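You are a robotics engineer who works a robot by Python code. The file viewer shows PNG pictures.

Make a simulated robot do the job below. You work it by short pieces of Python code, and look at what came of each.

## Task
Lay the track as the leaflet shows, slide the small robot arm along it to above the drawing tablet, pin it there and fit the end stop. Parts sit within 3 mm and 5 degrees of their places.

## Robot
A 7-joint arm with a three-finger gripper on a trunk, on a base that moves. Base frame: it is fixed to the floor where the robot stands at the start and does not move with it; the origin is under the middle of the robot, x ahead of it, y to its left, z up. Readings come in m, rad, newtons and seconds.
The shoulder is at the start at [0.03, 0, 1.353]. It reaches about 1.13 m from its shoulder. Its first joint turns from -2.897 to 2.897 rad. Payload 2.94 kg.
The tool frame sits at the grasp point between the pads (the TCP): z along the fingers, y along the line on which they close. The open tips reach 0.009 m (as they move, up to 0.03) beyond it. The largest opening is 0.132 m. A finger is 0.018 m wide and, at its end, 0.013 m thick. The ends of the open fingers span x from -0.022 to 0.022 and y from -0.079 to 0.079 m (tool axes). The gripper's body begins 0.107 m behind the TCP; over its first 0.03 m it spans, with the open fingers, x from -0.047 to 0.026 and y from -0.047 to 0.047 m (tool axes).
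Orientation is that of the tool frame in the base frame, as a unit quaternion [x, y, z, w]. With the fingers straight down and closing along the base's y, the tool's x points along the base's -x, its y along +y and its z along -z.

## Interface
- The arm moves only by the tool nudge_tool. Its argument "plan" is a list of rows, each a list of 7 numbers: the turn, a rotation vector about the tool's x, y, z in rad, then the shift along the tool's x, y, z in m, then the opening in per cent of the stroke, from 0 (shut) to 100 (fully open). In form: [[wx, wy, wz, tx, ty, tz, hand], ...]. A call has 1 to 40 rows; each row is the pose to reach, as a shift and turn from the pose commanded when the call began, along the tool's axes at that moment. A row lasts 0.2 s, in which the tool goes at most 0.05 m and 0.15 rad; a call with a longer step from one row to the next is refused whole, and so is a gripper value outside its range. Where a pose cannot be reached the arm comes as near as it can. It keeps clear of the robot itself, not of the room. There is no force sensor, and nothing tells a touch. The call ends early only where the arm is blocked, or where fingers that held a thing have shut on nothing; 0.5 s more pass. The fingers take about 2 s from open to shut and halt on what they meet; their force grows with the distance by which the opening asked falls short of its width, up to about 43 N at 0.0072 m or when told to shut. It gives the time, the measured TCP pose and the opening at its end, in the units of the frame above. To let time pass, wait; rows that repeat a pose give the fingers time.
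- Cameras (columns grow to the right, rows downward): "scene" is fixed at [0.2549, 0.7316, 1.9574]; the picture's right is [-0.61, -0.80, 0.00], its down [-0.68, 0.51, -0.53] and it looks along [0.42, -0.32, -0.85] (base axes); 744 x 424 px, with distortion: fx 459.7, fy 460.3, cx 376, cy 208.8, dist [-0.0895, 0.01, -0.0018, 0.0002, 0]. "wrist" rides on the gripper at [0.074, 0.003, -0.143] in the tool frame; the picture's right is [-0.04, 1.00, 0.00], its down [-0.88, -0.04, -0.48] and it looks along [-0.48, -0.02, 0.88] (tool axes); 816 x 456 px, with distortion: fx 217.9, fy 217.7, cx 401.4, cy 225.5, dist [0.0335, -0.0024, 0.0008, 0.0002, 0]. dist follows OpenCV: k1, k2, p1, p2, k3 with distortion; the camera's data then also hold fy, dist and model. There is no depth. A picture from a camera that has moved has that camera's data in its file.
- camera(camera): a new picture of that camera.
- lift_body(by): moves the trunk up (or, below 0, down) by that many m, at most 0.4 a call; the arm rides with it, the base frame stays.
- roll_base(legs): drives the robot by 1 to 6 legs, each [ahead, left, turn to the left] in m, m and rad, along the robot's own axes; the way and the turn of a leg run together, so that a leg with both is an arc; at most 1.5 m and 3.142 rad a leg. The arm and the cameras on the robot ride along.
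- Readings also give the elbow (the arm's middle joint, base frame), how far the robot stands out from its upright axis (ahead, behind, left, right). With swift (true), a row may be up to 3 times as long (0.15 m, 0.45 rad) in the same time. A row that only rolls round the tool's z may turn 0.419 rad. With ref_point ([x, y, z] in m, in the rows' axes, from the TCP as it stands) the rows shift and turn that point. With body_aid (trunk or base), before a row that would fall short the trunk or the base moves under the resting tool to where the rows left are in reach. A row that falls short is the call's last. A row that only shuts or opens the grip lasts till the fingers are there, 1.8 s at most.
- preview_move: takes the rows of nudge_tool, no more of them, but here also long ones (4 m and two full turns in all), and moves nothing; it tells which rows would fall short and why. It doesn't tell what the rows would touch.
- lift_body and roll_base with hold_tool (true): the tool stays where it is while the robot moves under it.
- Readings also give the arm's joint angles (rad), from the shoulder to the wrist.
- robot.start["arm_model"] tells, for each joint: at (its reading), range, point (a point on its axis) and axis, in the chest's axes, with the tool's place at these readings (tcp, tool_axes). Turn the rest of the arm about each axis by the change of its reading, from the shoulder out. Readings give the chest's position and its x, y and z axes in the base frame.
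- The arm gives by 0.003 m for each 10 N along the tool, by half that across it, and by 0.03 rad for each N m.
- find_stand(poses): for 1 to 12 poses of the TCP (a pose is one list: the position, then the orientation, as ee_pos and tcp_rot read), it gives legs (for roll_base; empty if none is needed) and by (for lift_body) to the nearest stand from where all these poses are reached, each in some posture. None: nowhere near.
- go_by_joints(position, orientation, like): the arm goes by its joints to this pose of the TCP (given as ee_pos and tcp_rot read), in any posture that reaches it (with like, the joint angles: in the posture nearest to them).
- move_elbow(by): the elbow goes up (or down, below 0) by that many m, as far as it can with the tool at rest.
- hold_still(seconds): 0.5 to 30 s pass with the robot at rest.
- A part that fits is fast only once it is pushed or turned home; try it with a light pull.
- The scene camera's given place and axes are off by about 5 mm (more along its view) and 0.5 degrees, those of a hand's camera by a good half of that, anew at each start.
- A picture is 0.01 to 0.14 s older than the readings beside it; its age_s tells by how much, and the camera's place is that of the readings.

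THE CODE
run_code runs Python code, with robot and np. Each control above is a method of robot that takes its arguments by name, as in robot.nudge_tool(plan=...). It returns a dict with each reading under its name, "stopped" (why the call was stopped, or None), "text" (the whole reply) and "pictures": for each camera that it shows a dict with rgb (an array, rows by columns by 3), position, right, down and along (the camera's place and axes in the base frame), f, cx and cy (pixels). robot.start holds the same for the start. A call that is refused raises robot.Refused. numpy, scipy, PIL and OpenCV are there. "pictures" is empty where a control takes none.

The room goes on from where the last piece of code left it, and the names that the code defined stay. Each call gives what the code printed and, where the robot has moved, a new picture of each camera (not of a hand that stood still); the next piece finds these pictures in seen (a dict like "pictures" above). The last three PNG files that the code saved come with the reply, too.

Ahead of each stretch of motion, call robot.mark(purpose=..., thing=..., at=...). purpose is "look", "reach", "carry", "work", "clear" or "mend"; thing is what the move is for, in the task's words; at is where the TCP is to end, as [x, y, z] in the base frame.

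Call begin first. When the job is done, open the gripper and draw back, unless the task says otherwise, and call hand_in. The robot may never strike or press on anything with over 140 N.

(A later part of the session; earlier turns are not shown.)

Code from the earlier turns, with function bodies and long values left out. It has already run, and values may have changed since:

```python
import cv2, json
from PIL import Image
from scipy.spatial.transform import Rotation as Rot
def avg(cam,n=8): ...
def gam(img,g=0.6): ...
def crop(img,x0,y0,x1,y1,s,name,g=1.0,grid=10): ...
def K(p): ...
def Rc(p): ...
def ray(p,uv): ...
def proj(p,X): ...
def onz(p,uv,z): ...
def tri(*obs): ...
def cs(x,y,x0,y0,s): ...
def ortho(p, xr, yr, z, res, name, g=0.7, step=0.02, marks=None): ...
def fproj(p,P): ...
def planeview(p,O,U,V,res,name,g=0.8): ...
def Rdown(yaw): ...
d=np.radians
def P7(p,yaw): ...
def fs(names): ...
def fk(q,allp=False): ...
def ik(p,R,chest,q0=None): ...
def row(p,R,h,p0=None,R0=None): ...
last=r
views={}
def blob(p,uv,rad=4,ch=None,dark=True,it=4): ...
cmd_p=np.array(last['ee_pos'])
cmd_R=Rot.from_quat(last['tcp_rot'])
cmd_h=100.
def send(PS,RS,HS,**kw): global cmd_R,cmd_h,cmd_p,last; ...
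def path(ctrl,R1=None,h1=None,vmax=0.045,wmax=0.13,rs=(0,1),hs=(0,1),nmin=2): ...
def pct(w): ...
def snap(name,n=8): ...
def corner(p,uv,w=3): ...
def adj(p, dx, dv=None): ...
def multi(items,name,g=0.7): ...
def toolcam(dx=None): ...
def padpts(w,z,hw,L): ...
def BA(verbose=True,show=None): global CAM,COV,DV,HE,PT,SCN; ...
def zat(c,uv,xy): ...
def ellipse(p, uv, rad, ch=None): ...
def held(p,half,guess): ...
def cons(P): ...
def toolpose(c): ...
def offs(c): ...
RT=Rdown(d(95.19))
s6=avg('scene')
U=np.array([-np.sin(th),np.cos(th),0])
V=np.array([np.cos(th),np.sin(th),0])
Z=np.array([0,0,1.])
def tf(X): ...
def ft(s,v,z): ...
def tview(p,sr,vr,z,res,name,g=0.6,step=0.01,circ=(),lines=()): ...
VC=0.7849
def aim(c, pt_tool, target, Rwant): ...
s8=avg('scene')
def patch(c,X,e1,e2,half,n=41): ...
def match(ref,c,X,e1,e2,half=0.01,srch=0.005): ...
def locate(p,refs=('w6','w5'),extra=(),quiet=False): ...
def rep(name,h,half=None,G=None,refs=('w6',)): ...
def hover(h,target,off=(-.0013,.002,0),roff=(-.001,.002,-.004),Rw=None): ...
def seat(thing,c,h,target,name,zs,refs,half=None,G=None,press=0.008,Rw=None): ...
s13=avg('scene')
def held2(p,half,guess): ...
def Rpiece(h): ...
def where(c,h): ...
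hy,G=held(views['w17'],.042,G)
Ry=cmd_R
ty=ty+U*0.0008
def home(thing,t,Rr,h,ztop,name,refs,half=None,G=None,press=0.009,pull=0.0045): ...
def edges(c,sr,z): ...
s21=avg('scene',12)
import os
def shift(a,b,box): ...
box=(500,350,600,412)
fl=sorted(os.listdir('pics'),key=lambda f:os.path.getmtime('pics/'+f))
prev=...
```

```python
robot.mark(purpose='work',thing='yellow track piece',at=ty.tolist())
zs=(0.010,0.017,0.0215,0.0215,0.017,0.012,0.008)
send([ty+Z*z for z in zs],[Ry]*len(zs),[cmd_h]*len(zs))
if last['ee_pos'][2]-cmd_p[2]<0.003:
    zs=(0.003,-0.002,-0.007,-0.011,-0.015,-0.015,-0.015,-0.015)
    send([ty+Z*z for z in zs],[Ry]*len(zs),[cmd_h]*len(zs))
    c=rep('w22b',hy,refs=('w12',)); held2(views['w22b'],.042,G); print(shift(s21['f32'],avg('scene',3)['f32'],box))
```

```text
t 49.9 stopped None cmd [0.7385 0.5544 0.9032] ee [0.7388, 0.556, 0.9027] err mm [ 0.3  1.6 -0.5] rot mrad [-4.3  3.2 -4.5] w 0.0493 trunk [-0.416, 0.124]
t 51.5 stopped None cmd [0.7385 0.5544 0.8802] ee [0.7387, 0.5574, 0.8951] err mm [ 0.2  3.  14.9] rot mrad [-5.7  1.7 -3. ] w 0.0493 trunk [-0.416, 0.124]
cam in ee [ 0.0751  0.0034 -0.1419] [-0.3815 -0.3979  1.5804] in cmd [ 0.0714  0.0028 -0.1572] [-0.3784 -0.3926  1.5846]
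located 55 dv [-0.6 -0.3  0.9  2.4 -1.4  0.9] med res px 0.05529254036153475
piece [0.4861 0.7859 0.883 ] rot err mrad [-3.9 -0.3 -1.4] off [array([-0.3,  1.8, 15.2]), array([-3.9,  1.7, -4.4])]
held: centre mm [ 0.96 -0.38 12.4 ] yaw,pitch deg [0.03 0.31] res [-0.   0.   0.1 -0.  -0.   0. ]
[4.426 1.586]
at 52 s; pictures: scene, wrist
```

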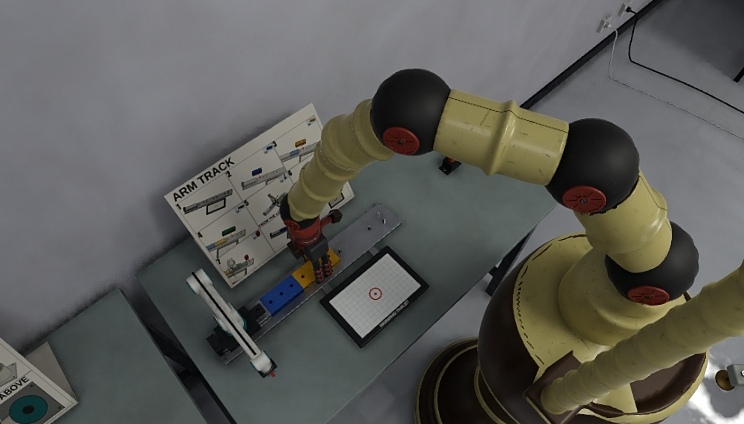

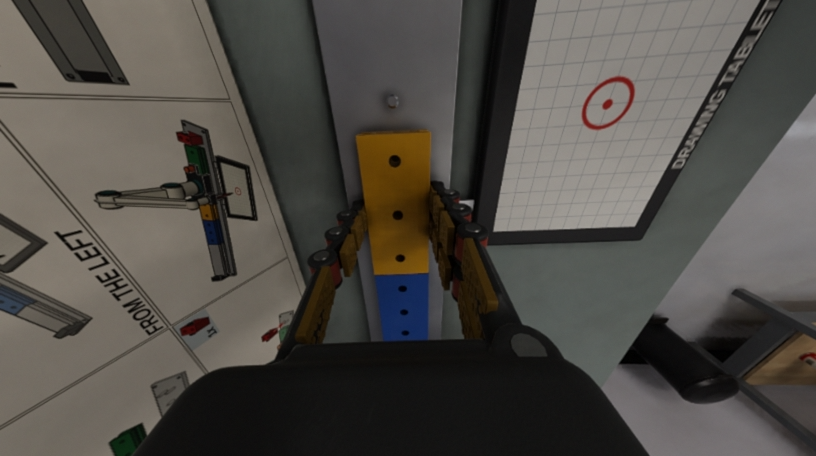

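```python
zs=(-0.009,-0.004,-0.001,0.001,0.002)
send([ty+Z*z for z in zs],[Ry]*len(zs),[cmd_h]*len(zs))
c=rep('w22c',hy,refs=('w12',)); held2(views['w22c'],.042,G); print(shift(s21['f32'],avg('scene',3)['f32'],box),last['chest axes'][2])
```

```text
t 53.0 stopped None cmd [0.7385 0.5544 0.8972] ee [0.7375, 0.5555, 0.897] err mm [-1.   1.1 -0.2] rot mrad [-5.7  1.7 -3. ] w 0.0493 trunk [-0.416, 0.124]
cam in ee [ 0.0733  0.0025 -0.1411] [-0.3806 -0.4005  1.5786] in cmd [ 0.0713  0.0033 -0.1413] [-0.3775 -0.3952  1.5828]
located 56 dv [-1.  -0.3  1.4  0.8  0.5 -0.2] med res px 0.04367604841088735
piece [0.4861 0.7851 0.8846] rot err mrad [-4.3 -0.8 -1.4] off [array([-1.1,  1.7, -0.2]), array([-4.3,  1.2, -4.4])]
held: centre mm [ 0.99 -0.43 12.29] yaw,pitch deg [0.   0.34] res [-0.2  0.   0.4 -0.  -0.2  0. ]
[0.107 0.042] [0.0056, 0.0036, 1.0]
at 53 s; pictures: scene, wrist
```

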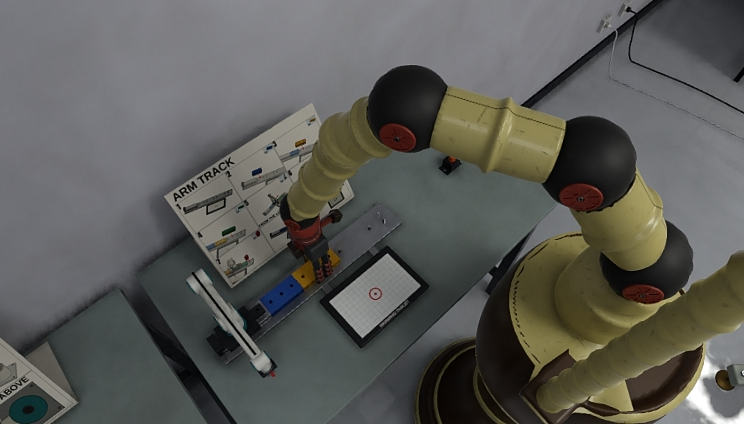

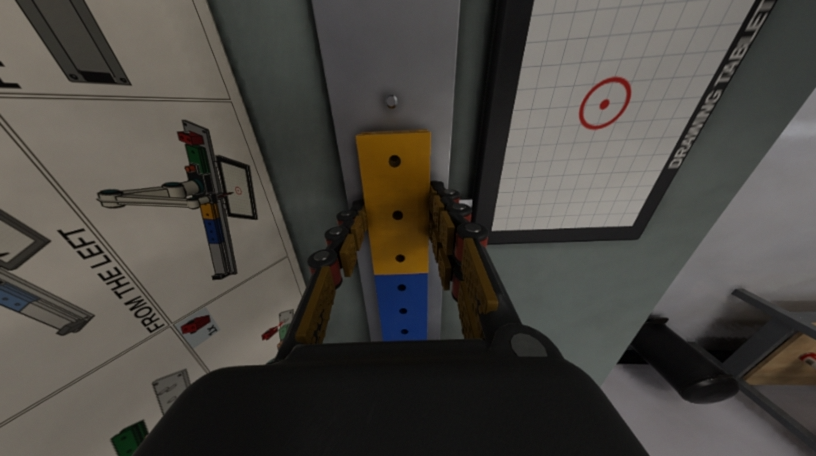

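```python
Ry=Rot.from_rotvec([0.002,0,0.001])*Ry
seq=[(0,.010),(0,.020),(-.001,.036),(-.002,.052),(-.0025,.058),(-.0025,.052),(-.0025,.039),(-.0025,.028),(-.0022,.0225),(-.002,.0195),(-.0007,.018),(0,.017),(0,.0145),(0,.010)]
send([ty+U*a+Z*z for a,z in seq],[Ry]*len(seq),[cmd_h]*len(seq))
c=rep('w23a',hy,refs=('w12',)); pp,R=toolpose(c); zz=(pp+R.apply(hy[:3]))[2]
if zz<0.8950: ok=home('yellow track piece',ty,Ry,hy,0.8830,'w23',('w12',),.042,G,press=0.009,pull=0.0035)
print(shift(s21['f32'],avg('scene',3)['f32'],box),last['chest axes'][2])
```

```text
t 56.2 stopped None cmd [0.7385 0.5544 0.9052] ee [0.7376, 0.5544, 0.904] err mm [-0.9 -0.  -1.2] rot mrad [-3.2 -2.3 -5.5] w 0.0493 trunk [-0.416, 0.124]
cam in ee [ 0.0728  0.0032 -0.1433] [-0.3798 -0.3962  1.5784] in cmd [ 0.0722  0.0047 -0.1424] [-0.3747 -0.3964  1.5836]
located 59 dv [-0.2 -0.1  0.2  2.6  0.2 -0.1] med res px 0.045534382652732575
piece [0.4856 0.785  0.8924] rot err mrad [-1.4 -3.4 -1.6] off [array([-1.2,  1.1, -0.4]), array([-3.3, -1.4, -5.6])]
t 57.4 stopped None cmd [0.7385 0.5544 0.8862] ee [0.7387, 0.5558, 0.8955] err mm [0.2 1.4 9.3] rot mrad [-6.2  0.4 -2.6] w 0.0493 trunk [-0.416, 0.124]
cam in ee [ 0.0734  0.0036 -0.1411] [-0.3817 -0.3997  1.5808] in cmd [ 0.0711  0.0033 -0.1509] [-0.3771 -0.3949  1.5844]
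located 53 dv [-0.9 -0.6  1.3  1.   0.6  0.9] med res px 0.04819608364512362
piece [0.4861 0.7851 0.8829] rot err mrad [-2.6 -0.4 -0.9] off [array([-1.1,  1.6,  9.1]), array([-4.6,  1.6, -4.9])]
held: centre mm [ 0.95 -0.43 12.27] yaw,pitch deg [-0.02  0.2 ] res [-0.1  0.   0.2 -0.  -0.1  0. ]
t 58.3 stopped None cmd [0.7385 0.5544 0.8987] ee [0.7387, 0.5553, 0.8985] err mm [ 0.2  0.9 -0.2] rot mrad [-4.6 -3.8 -5.5] w 0.0493 trunk [-0.416, 0.124]
cam in ee [ 0.0734  0.0049 -0.1423] [-0.3814 -0.3988  1.5777] in cmd [ 0.0718  0.0055 -0.1425] [-0.3741 -0.399   1.5829]
located 57 dv [ 0.3  0.1  0.4  1.   0.5 -0.6] med res px 0.05235138964069108
piece [0.486  0.785  0.8862] rot err mrad [-1.5 -5.1 -2. ] off [array([-1.2,  1.5, -0.1]), array([-3.5, -3.1, -6. ])]
held: centre mm [ 0.98 -0.43 12.23] yaw,pitch deg [-0.02  0.24] res [-0.  0.  0. -0. -0.  0.]
[-0.118  0.099] [0.0057, 0.004, 1.0]
at 58 s; pictures: scene, wrist
```

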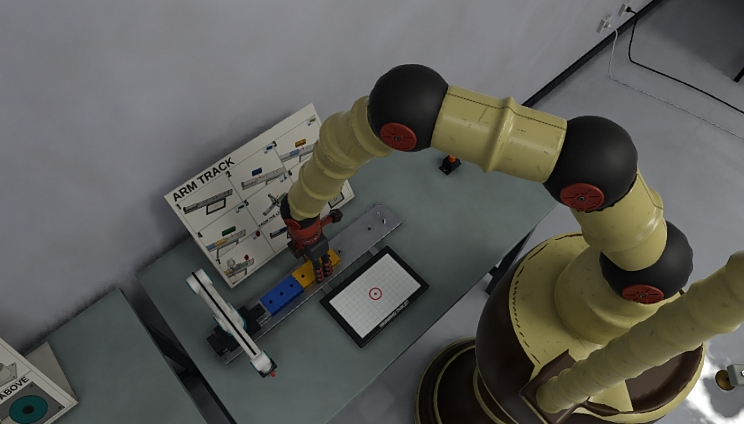

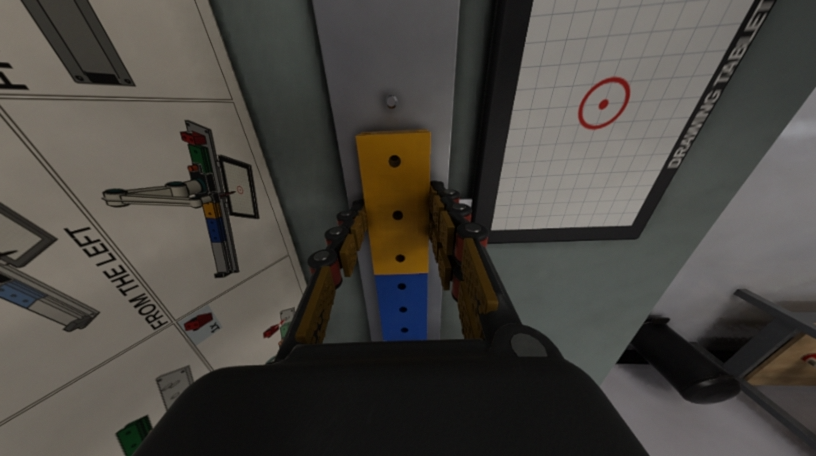

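```python
send([ty+Z*z for z in(0,-0.004,-0.001)],[Ry]*3,[cmd_h]*3)
robot.mark(purpose='clear',thing='yellow track piece',at=[0.738,0.555,0.93])
send([cmd_p],[Ry],[pct(0.072)])
off=np.array([-0.0015,0.001,0.0]); gg=np.r_[PT['g1'][:2],0.884]
robot.mark(purpose='reach',thing='green track piece',at=gg.tolist())
t=gg-off
pl=path([[cmd_p[0],cmd_p[1],0.945],[0.745,0.50,0.975],[0.78,0.2,0.985],[t[0]-0.02,t[1]+0.01,0.975],[t[0],t[1],0.925]],Rdown(d(7.7)),rs=(0.1,0.92))
print(robot.preview_move(plan=[row(*a) for a in zip(*pl)])['text'])
send(*pl)
w24=snap('w24'); s24=avg('scene')
c=adj(w24,HE)
for k in('g0','g1','g2'):
    uv=blob(w24,proj(c,PT[k]),6.5); print(k,uv-proj(c,PT[k]),onz(c,uv,PT[k][2]),PT[k])
s24c=adj(s24,SCN)
tview(s24c,(0.35,0.70),(0.72,0.85),0.883,0.00025,'a.png',circ=[(0.5962+a,VC,0.006) for a in(-.032,0,.032,-.068,-.11,-.152)]);
```

```text
t 59.2 stopped None cmd [0.7385 0.5544 0.8942] ee [0.7386, 0.5559, 0.896] err mm [0.1 1.5 1.8] rot mrad [-4.8  1.9 -5.5] w 0.0493 trunk [-0.416, 0.124]
t 60.4 stopped None cmd [0.7385 0.5544 0.8942] ee [0.7368, 0.5563, 0.8943] err mm [-1.7  1.9  0.1] rot mrad [-6.2  0.4 -5.5] w 0.0715 trunk [-0.416, 0.124]
every row is in reach
t 66.0 stopped None cmd [1.0158 0.0641 0.925 ] ee [1.0136, 0.0638, 0.925] err mm [-2.2 -0.3  0. ] rot mrad [-6.1  1.6 -4.3] w 0.0715 trunk [-0.416, 0.124]
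cam in ee [ 0.0726  0.0038 -0.1428] [-0.3825 -0.3979  1.5758] in cmd [ 0.0744  0.0049 -0.1429] [-0.3754 -0.4016  1.5789]
g0 [-0.7942  0.7595] [0.9634 0.0575 0.8722] [0.9627 0.0582 0.8722]
g1 [-0.725   0.7375] [1.0151 0.0644 0.8722] [1.0143 0.0651 0.8722]
g2 [-0.6187  0.7947] [1.0669 0.0714 0.8721] [1.0658 0.072  0.8721]
at 66 s; pictures: scene, wrist, a.png
```

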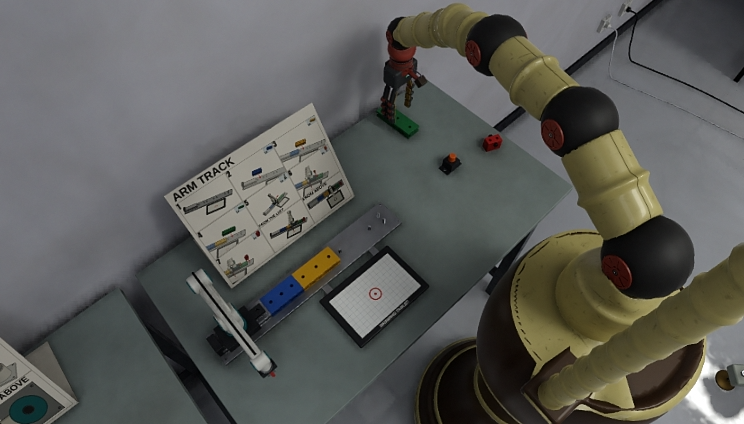

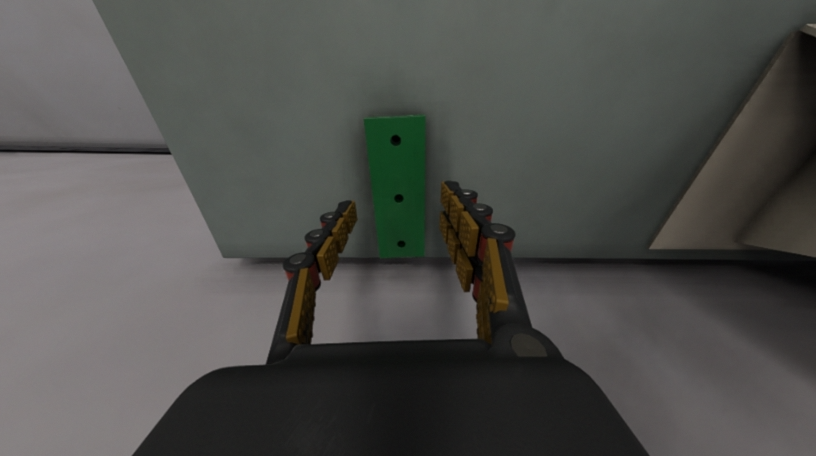

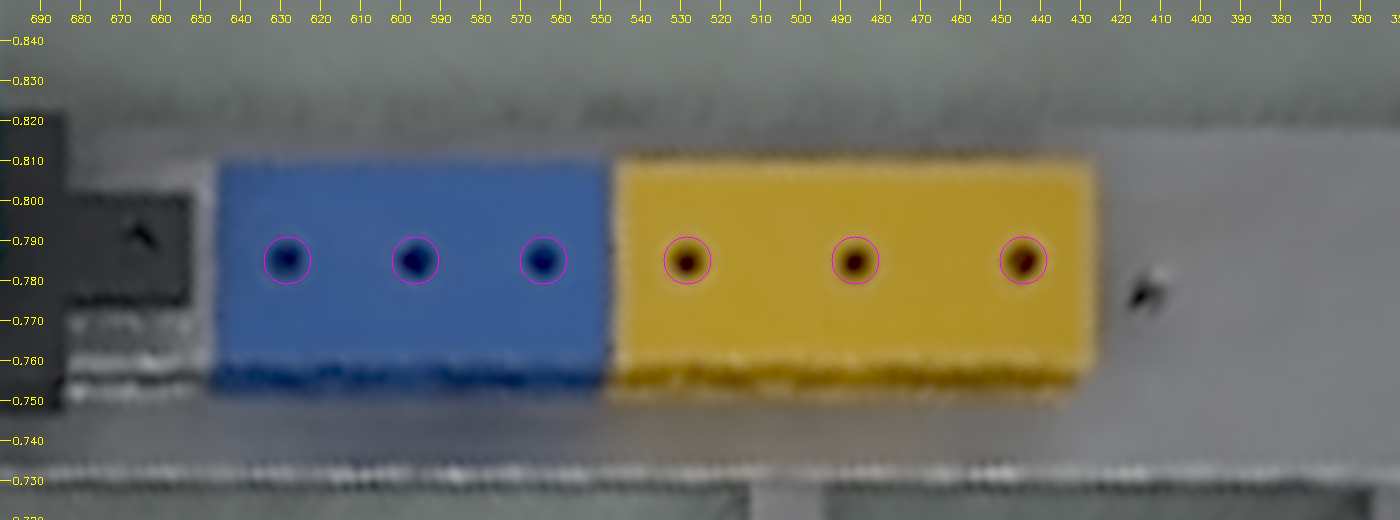

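```python
print([(1e3*tf(onz(s24c,blob(s24,proj(s24c,ft(0.5962+a,VC,.883)),2.7),.883))[:2]).round(2) for a in(.032,0,-.032,-.068,-.11,-.152)])
uvs=[blob(w24,proj(c,PT[k]),6.5) for k in('g0','g1','g2')]; Pg=onz(c,uvs,0.8722); yaw=np.arctan2(*(Pg[2]-Pg[0])[[1,0]])
tg,Rg=aim(c,np.array([0,-0.0004,0.012]),Pg.mean(0),Rdown(yaw)); print(tg-cmd_p,np.degrees(yaw))
a,b,h=path([tg],Rg,vmax=0.02)
send(a+[tg],b+[Rg],h+[pct(0.036)])
w25=snap('w25')
G=fproj(toolcam(),[[.052,0,.012],[0,0,.012],[-.052,0,.012]])
hg,G=held(w25,.052,G); held2(w25,.052,G)
crop(w25['f32'],280,100,540,340,5,'a.png',0.7)
```

```text
[array([628.55, 785.17]), array([596.07, 784.86]), array([564.38, 784.97]), array([528.19, 784.76]), array([486.15, 784.46]), array([444.25, 784.81])]
[ 0.0001  0.0001 -0.0409] 7.630881007118341
t 68.1 stopped None cmd [1.0159 0.0642 0.8841] ee [1.0139, 0.0649, 0.8837] err mm [-2.   0.7 -0.4] rot mrad [-3.2  3.6 -5.3] w 0.0494 trunk [-0.416, 0.124]
cam in ee [ 0.0747  0.0034 -0.1413] [-0.383  -0.3986  1.5771] in cmd [ 0.076   0.0051 -0.1411] [-0.3769 -0.399   1.5821]
held: centre mm [-0.44 -0.46 11.71] yaw,pitch deg [-0.12  0.02] res [-0.1 -0.   0.2  0.1 -0.1 -0.   0.1] [[393.24, 148.12], [397.33, 216.83], [400.44, 268.33]]
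held: centre mm [-0.45 -0.47 11.74] yaw,pitch deg [-0.12  0.05] res [-0.1  0.   0.2 -0.  -0.1  0. ]
at 68 s; pictures: scene, wrist, a.png
```

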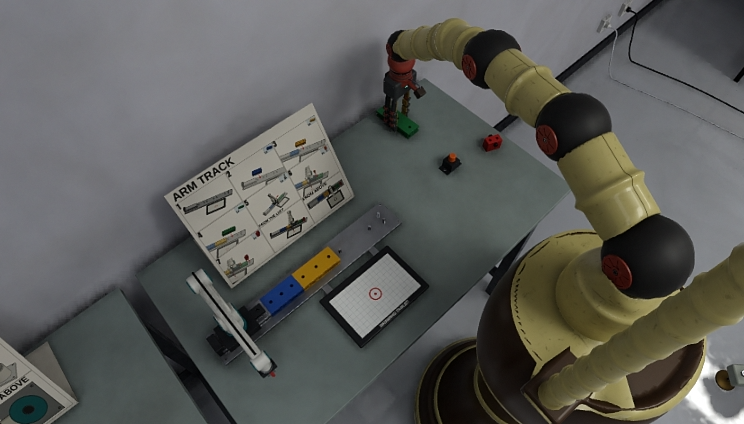

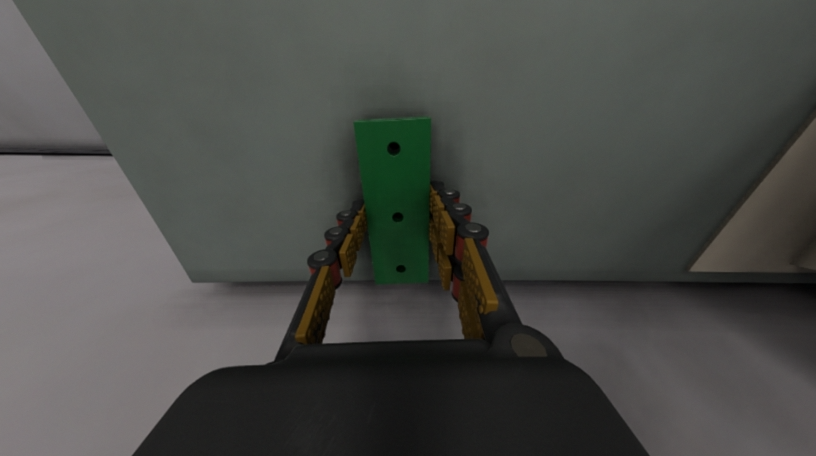

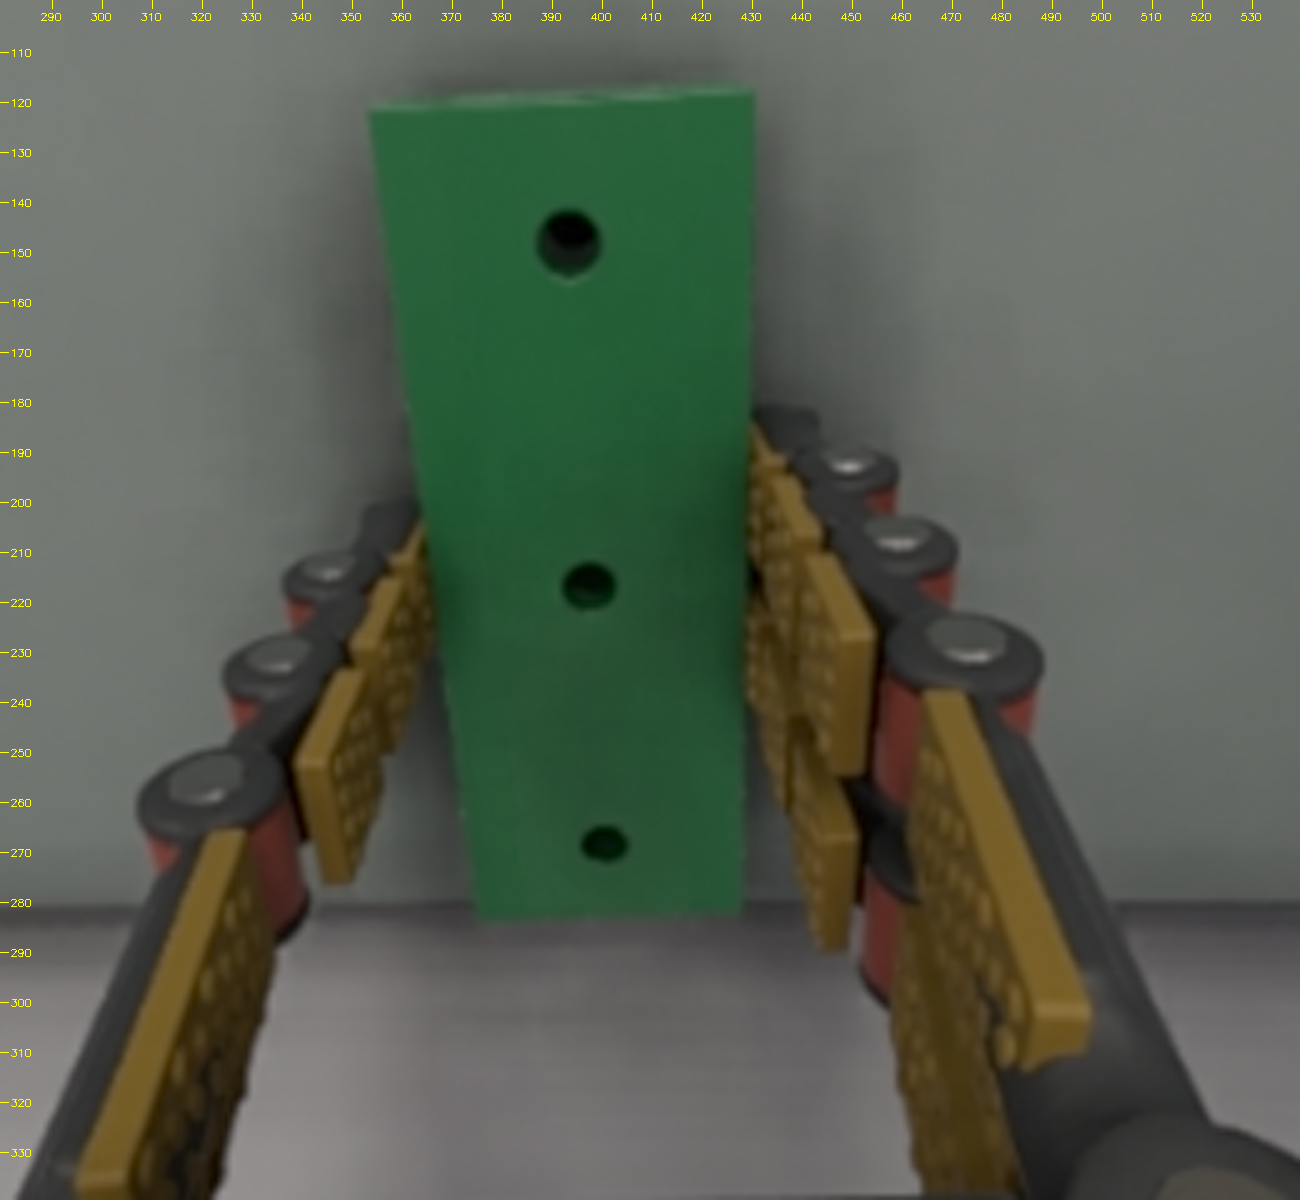

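```python
Rw=RT*Rpiece(hg).inv()
t,Rr=hover(hg,ft(0.3535,0.785,0.912),off=(-.0012,.0012,0),roff=(-.002,.002,-.004),Rw=Rw)
robot.mark(purpose='carry',thing='green track piece',at=ft(0.356,0.785,0.895).tolist())
send(*path([[cmd_p[0],cmd_p[1],0.945],[0.93,0.10,0.975],[0.77,0.22,0.975],t-U*0.02+Z*0.04,t],Rr,rs=(0.15,0.85)))
c26=rep('w26',hg,refs=('w12','w5')); held2(views['w26'],.052,G); where(c26,hg)
print([(1e3*tf(onz(c26,blob(c26,proj(c26,ft(s_,VC,.883)),4.5),.883))[:2]).round(2) for s_ in(0.4861,0.5281)])
tview(c26,(0.21,0.55),(0.72,0.85),0.877,0.00023,'a.png',circ=[(0.2605,0.785+a,0.005) for a in(-.012,.012)]);
```

```text
t 74.0 stopped None cmd [0.7506 0.4214 0.9237] ee [0.7488, 0.4224, 0.9242] err mm [-1.8  1.   0.5] rot mrad [-5.7 -2.4 -3.4] w 0.0494 trunk [-0.416, 0.124]
cam in ee [ 0.0747  0.0031 -0.1417] [-0.3856 -0.4017  1.5779] in cmd [ 0.0727  0.0053 -0.1426] [-0.3789 -0.3995  1.5814]
located 57 dv [-0.6  0.2  1.  -1.  -1.1 -0.3] med res px 0.07467213425431396
piece [0.3534 0.7841 0.9127] rot err mrad [-0.6 -4.1 -2.3] off [array([-2.1,  1. ,  0.7]), array([-2.3, -2. , -4.2])]
held: centre mm [-0.73 -0.29 11.91] yaw,pitch deg [-0.02 -0.06] res [-0.3  0.   0.7 -0.  -0.4  0. ]
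piece [0.3534 0.7841 0.9127] rot err mrad (s,v,z) [-4.  -0.6 -0.2]
[array([485.55, 784.8 ]), array([527.66, 784.82])]
at 74 s; pictures: scene, wrist, a.png
```

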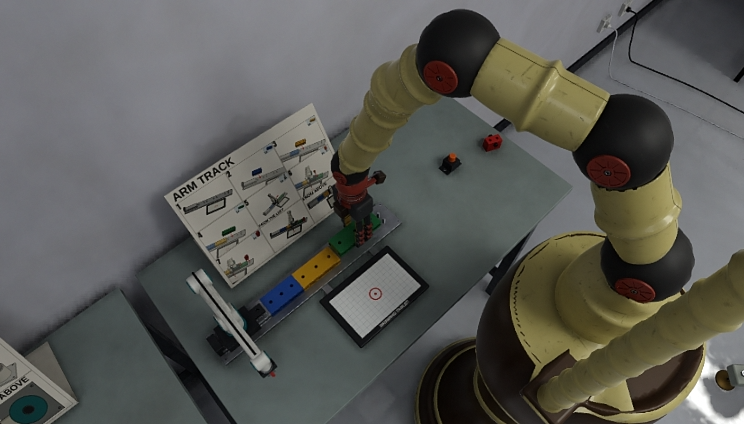

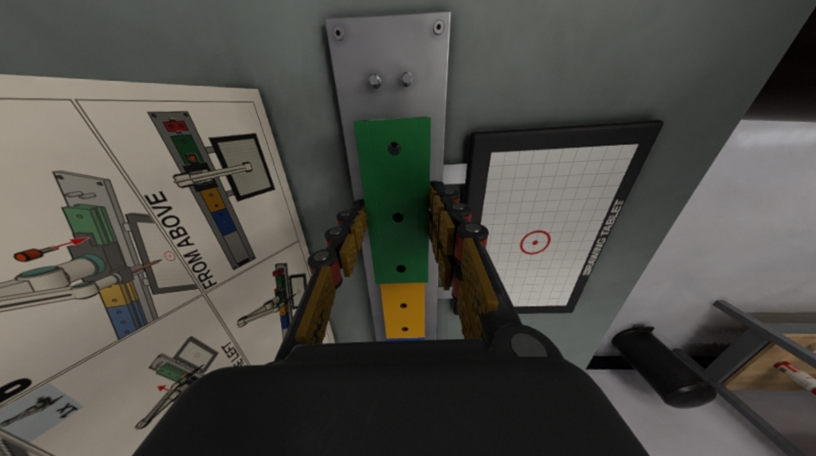

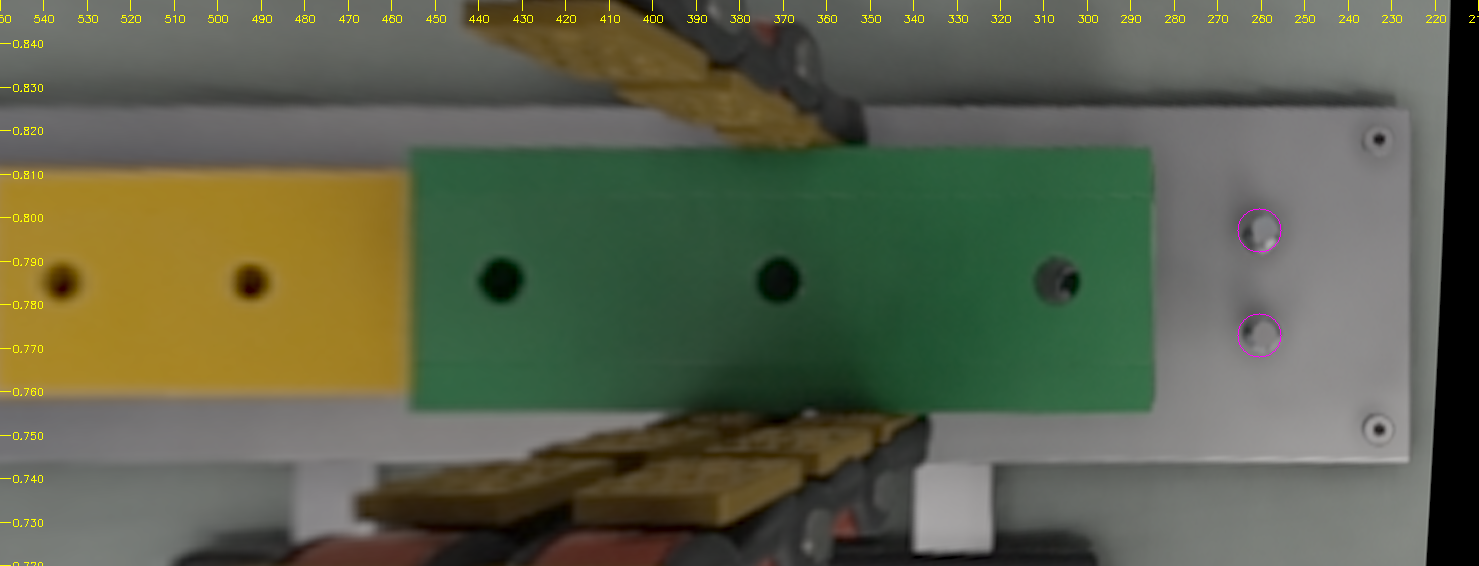

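```python
tg,Rg=aim(c26,hg[:3],ft(0.3557,0.7849,0.8830),Rw)
seq=[(-.0023,.0265),(-.0022,.0225),(-.002,.0195),(-.0007,.018),(0,.017),(0,.0145),(0,.010)]
send([tg+U*a+Z*z for a,z in seq],[Rg]*len(seq),[cmd_h]*len(seq))
c=rep('w27a',hg,refs=('w26',)); pp,R=toolpose(c); zz=(pp+R.apply(hg[:3]))[2]
if zz<0.8950: ok=home('green track piece',tg,Rg,hg,0.8830,'w27',('w26',),.052,G,press=0.009,pull=0.004)
tview(CAM[list(CAM)[-1]],(0.21,0.55),(0.72,0.85),0.883,0.00023,'a.png',circ=[(0.3557+a,0.785,0.005) for a in(-.052,0,.052,.088,.13)]);
```

```text
t 75.8 stopped None cmd [0.7512 0.4237 0.904 ] ee [0.7494, 0.4238, 0.9048] err mm [-1.8  0.1  0.8] rot mrad [ 2.1  2.4 -6.4] w 0.0494 trunk [-0.416, 0.124]
cam in ee [ 0.0738  0.0024 -0.142 ] [-0.381  -0.3979  1.5763] in cmd [ 0.0739  0.0043 -0.1427] [-0.3836 -0.3996  1.5828]
located 58 dv [-1.1 -0.1  1.1  0.6 -0.6  0.2] med res px 0.03477557729254954
piece [0.3549 0.7849 0.8935] rot err mrad [ 4.   3.9 -2.6] off [array([-2. ,  0.2,  1.2]), array([ 2. ,  1.9, -4.7])]
t 77.0 stopped None cmd [0.7512 0.4237 0.885 ] ee [0.7509, 0.4252, 0.8945] err mm [-0.3  1.5  9.5] rot mrad [-2.1  0.8 -3.6] w 0.0494 trunk [-0.416, 0.124]
cam in ee [ 0.0744  0.0042 -0.1411] [-0.3814 -0.3991  1.5789] in cmd [ 0.0726  0.0045 -0.1508] [-0.38   -0.3976  1.5829]
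located 56 dv [-0.6 -0.2  1.8  0.8 -2.6  0.4] med res px 0.0534680806899388
piece [0.3555 0.7856 0.883 ] rot err mrad [ 0.8  0.6 -2.3] off [array([-1.4,  0.9,  9.8]), array([-1.1, -1.4, -4.3])]
held: centre mm [-0.41 -0.3  11.36] yaw,pitch deg [-0.1  -0.36] res [-0.1  0.   0.2 -0.  -0.1  0. ]
t 78.1 stopped None cmd [0.7512 0.4237 0.898 ] ee [0.751, 0.4246, 0.896] err mm [-0.2  0.9 -2. ] rot mrad [-3.6  2.2 -3.5] w 0.0494 trunk [-0.416, 0.124]
cam in ee [ 0.0729  0.0032 -0.1424] [-0.3833 -0.4009  1.5792] in cmd [ 0.0716  0.0032 -0.1407] [-0.382  -0.3973  1.5838]
located 58 dv [-1.3 -1.   0.9 -1.3 -1.4  0.7] med res px 0.052609719755480455
piece [0.3557 0.7856 0.885 ] rot err mrad [-0.5  3.4 -2.6] off [array([-1.3,  1.1, -1.3]), array([-2.5,  1.4, -4.6])]
held: centre mm [-0.49 -0.3  11.58] yaw,pitch deg [-0.06 -0.22] res [-0.4  0.   0.9 -0.1 -0.5  0. ]
at 78 s; pictures: scene, wrist, a.png
```

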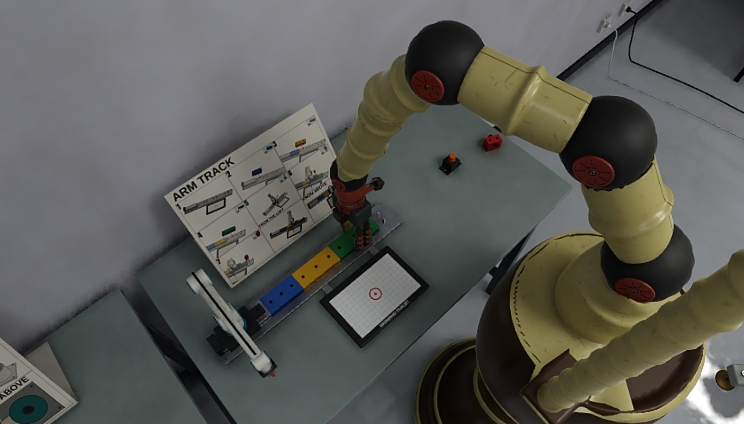

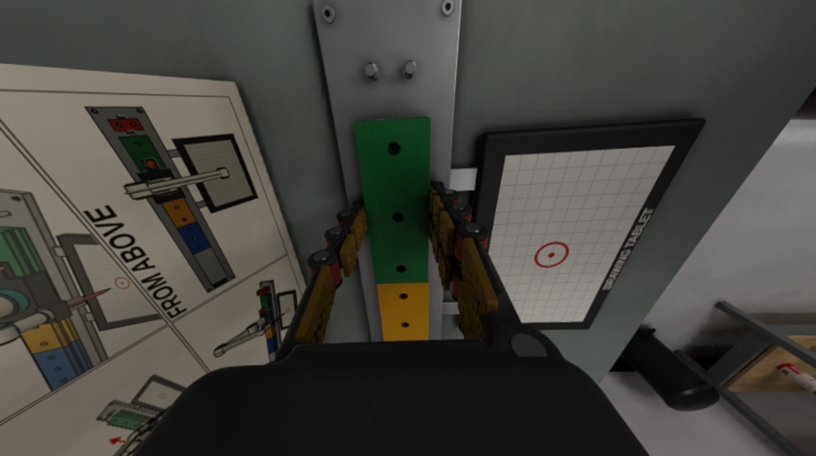

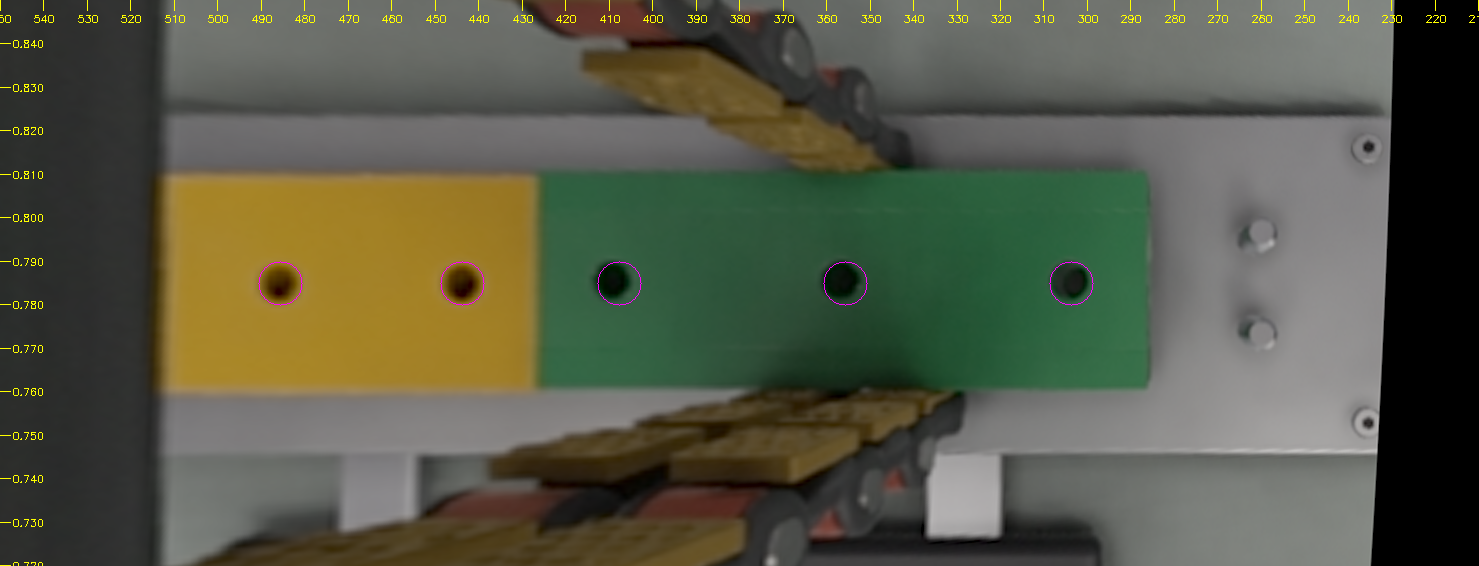

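```python
tg2=tg-V*0.0007
send([tg2+Z*z for z in(0.0025,0,-0.004,-0.001)],[Rg]*4,[cmd_h]*4)
c28=rep('w28',hg,refs=('w26',)); hg2,_=held2(views['w28'],.052,G); where(c28,hg2)
print(edges(c28,(0.412,0.422),.883),edges(c28,(0.43,0.44),.883))
print([(1e3*tf(onz(c28,ellipse(c28,proj(c28,ft(s_,VC,.883)),8)[0],.883))[:2]).round(2) for s_ in(0.3037,0.3557,0.4077,0.4437,0.4857)])
def Rtilt(th): return Rot.from_rotvec(V*d(th))*RT
print(tf(Rtilt(35).apply([0,0,1])))
Rcar=Rot.from_rotvec([.001,-.002,.004])*Rtilt(35); tc_=ft(0.700,0.7849,0.900)-np.array([-.0013,.002,0])
pl=path([[cmd_p[0],cmd_p[1],0.94],ft(0.50,.786,0.955),tc_-Rtilt(35).apply([0,0,0.08]),tc_-Rtilt(35).apply([0,0,0.05])],Rcar,pct(0.092),rs=(0.1,0.9))
print(robot.preview_move(plan=[row(*a) for a in zip(*pl)]+[row(tc_-U*a,Rcar,50) for a in(0,.1,.2,.31)])['text'])
tview(CAM['w9'],(0.63,0.78),(0.735,0.835),0.8931,0.00012,'a.png');
tview(s24c,(0.60,0.85),(0.60,0.98),0.8931,0.0004,'b.png');
```

```text
t 79.1 stopped None cmd [0.7505 0.4237 0.893 ] ee [0.7501, 0.4247, 0.8945] err mm [-0.4  1.   1.5] rot mrad [-2.1  0.8 -4.9] w 0.0494 trunk [-0.416, 0.124]
cam in ee [ 0.0738  0.0027 -0.1423] [-0.3822 -0.3995  1.5774] in cmd [ 0.0724  0.0032 -0.144 ] [-0.3807 -0.3984  1.5827]
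located 56 dv [-1.9 -0.4  0.7 -0.3 -2.5 -0.4] med res px 0.051793174544883414
piece [0.3556 0.7849 0.8831] rot err mrad [ 0.6  0.6 -3.1] off [array([-1.4,  1. ,  1.8]), array([-1.4, -1.4, -5.1])]
held: centre mm [-0.5  -0.29 11.59] yaw,pitch deg [-0.06 -0.2 ] res [-0.3  0.   0.8 -0.  -0.5  0. ]
piece [0.3557 0.7847 0.8832] rot err mrad (s,v,z) [ 0.6 -2.9 -2. ]
[785.14  49.89] [784.62  50.36]
[array([303.72, 784.62]), array([355.77, 784.82]), array([407.72, 784.81]), array([443.8 , 784.89]), array([485.72, 784.83])]
[ 0.5736  0.     -0.8192]
every row is in reach
at 79 s; pictures: scene, wrist, a.png, b.png
```

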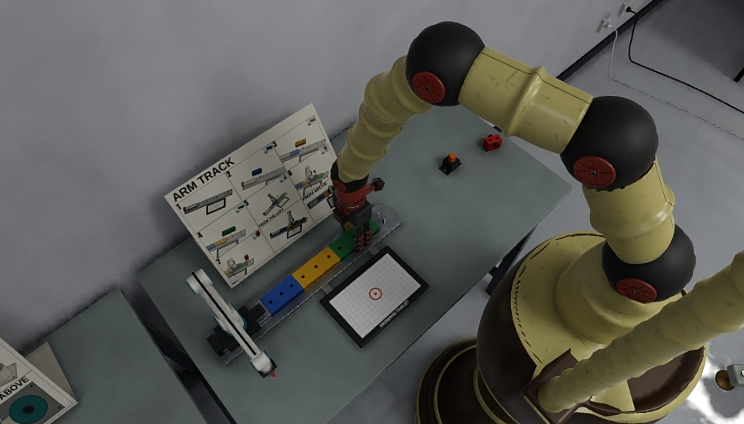

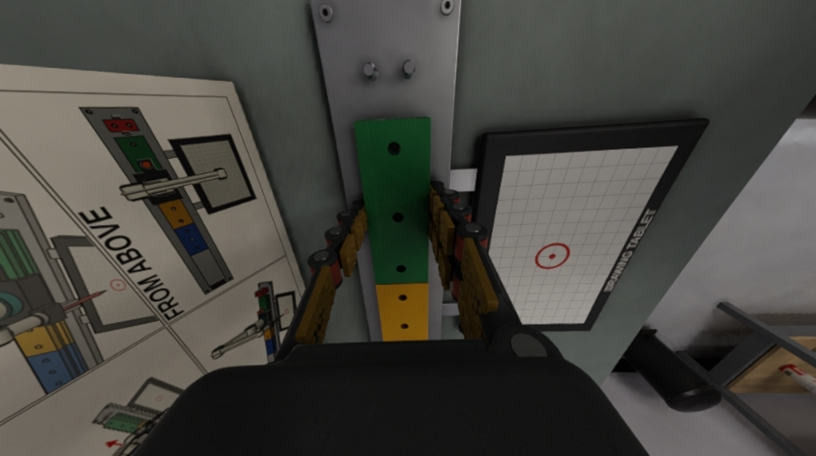

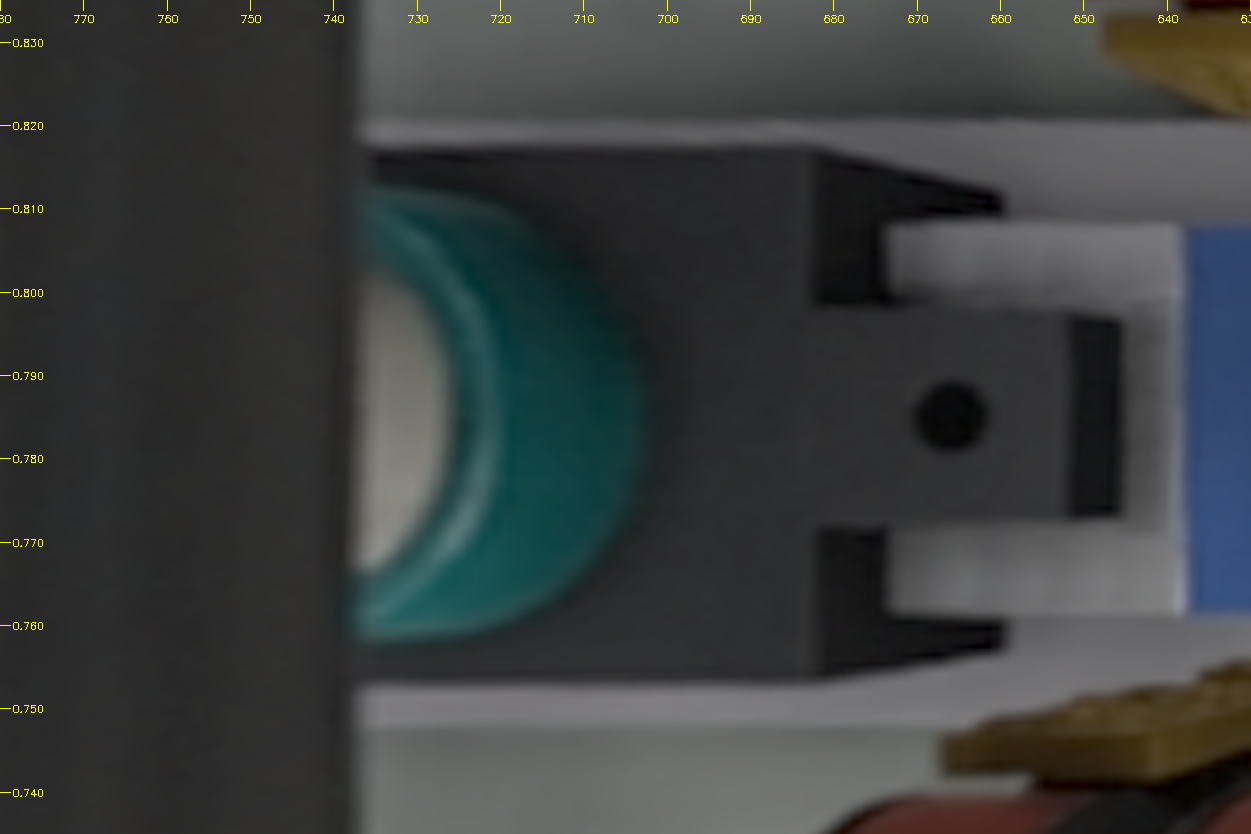

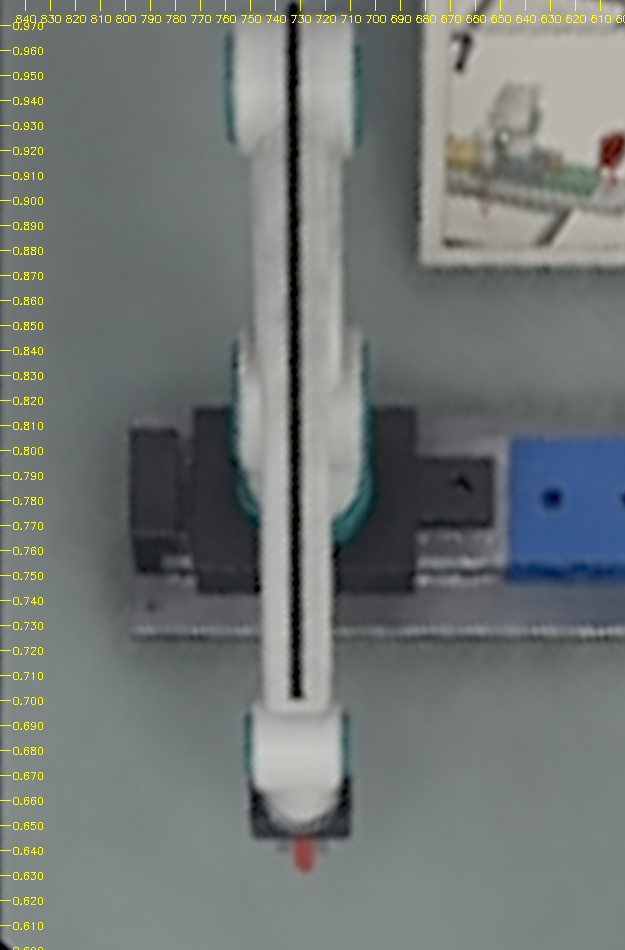

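```python
robot.mark(purpose='clear',thing='green track piece',at=[0.75,0.425,0.93])
send([cmd_p+Z*0.001],[cmd_R],[pct(0.072)])
gc=ft(0.699,0.7852,0.900)
robot.mark(purpose='reach',thing='small robot arm',at=gc.tolist())
tc_=gc-np.array([-.0013,.002,0]); zt_=Rtilt(35).apply([0,0,1])
send(*path([[cmd_p[0],cmd_p[1],0.945],ft(0.45,.786,0.96),tc_-zt_*0.075-U*0.02,tc_-zt_*0.045],Rcar,pct(0.086),rs=(0.12,0.9),hs=(0.1,0.6)))
c29=rep('w29',[0,0,0],refs=('w6','w12')); s29=avg('scene'); print(last['text'])
uv=blob(c29,proj(c29,PT['H']),7); print(tf(onz(c29,uv,PT['H'][2])))
crop(s29['f32'],180,220,340,385,7,'a.png',0.55)
```

```text
t 80.0 stopped None cmd [0.7505 0.4237 0.894 ] ee [0.749, 0.4247, 0.8933] err mm [-1.5  1.  -0.7] rot mrad [-3.6  2.2 -3.5] w 0.0716 trunk [-0.416, 0.124]
t 82.8 stopped None cmd [0.7224 0.7395 0.9369] ee [0.7203, 0.7418, 0.9369] err mm [-2.1  2.3  0. ] rot mrad [-2.5  5.2 -1.6] w 0.0865 trunk [-0.416, 0.124]
cam in ee [ 0.0727  0.0017 -0.143 ] [-0.3795 -0.3998  1.5769] in cmd [ 0.0703  0.0034 -0.1417] [-0.38   -0.3966  1.5824]
located 18 dv [-2.2 -1.2 -1.2  0.1 -0.6 -1.2] med res px 0.09355899685523639
piece [0.6734 0.7842 0.9366] rot err mrad [606.6  56.3   0.2] off [array([-2.3,  2.1, -0.3]), array([-2.7,  2.9, -3.5])]
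time_s: 82.8
ee_pos: [0.7203, 0.7418, 0.9369]
tcp_rot: [0.705, -0.643, -0.223, -0.201]
width: 0.0865
joint angles: [-0.613, 0.675, 0.841, 1.101, 1.26, 0.55, -2.171]
elbow: [0.5297, 0.447, 1.4988]
joints allow a turn about the tool's z of: [5.411, -1.222]
trunk travel left (down, up): [-0.416, 0.124]
robot x, y, heading: [0.2026, 0.2327, 0.002]
stands out: [0.599, 0.27, 0.535, 0.27]
chest position: [0.2097, 0.242, 1.3507]
chest axes: [[1.0, -0.0019, -0.0048], [0.0019, 1.0, -0.0043], [0.0049, 0.0043, 1.0]]
[0.6654 0.7847 0.8935]
at 83 s; pictures: scene, wrist, a.png
```

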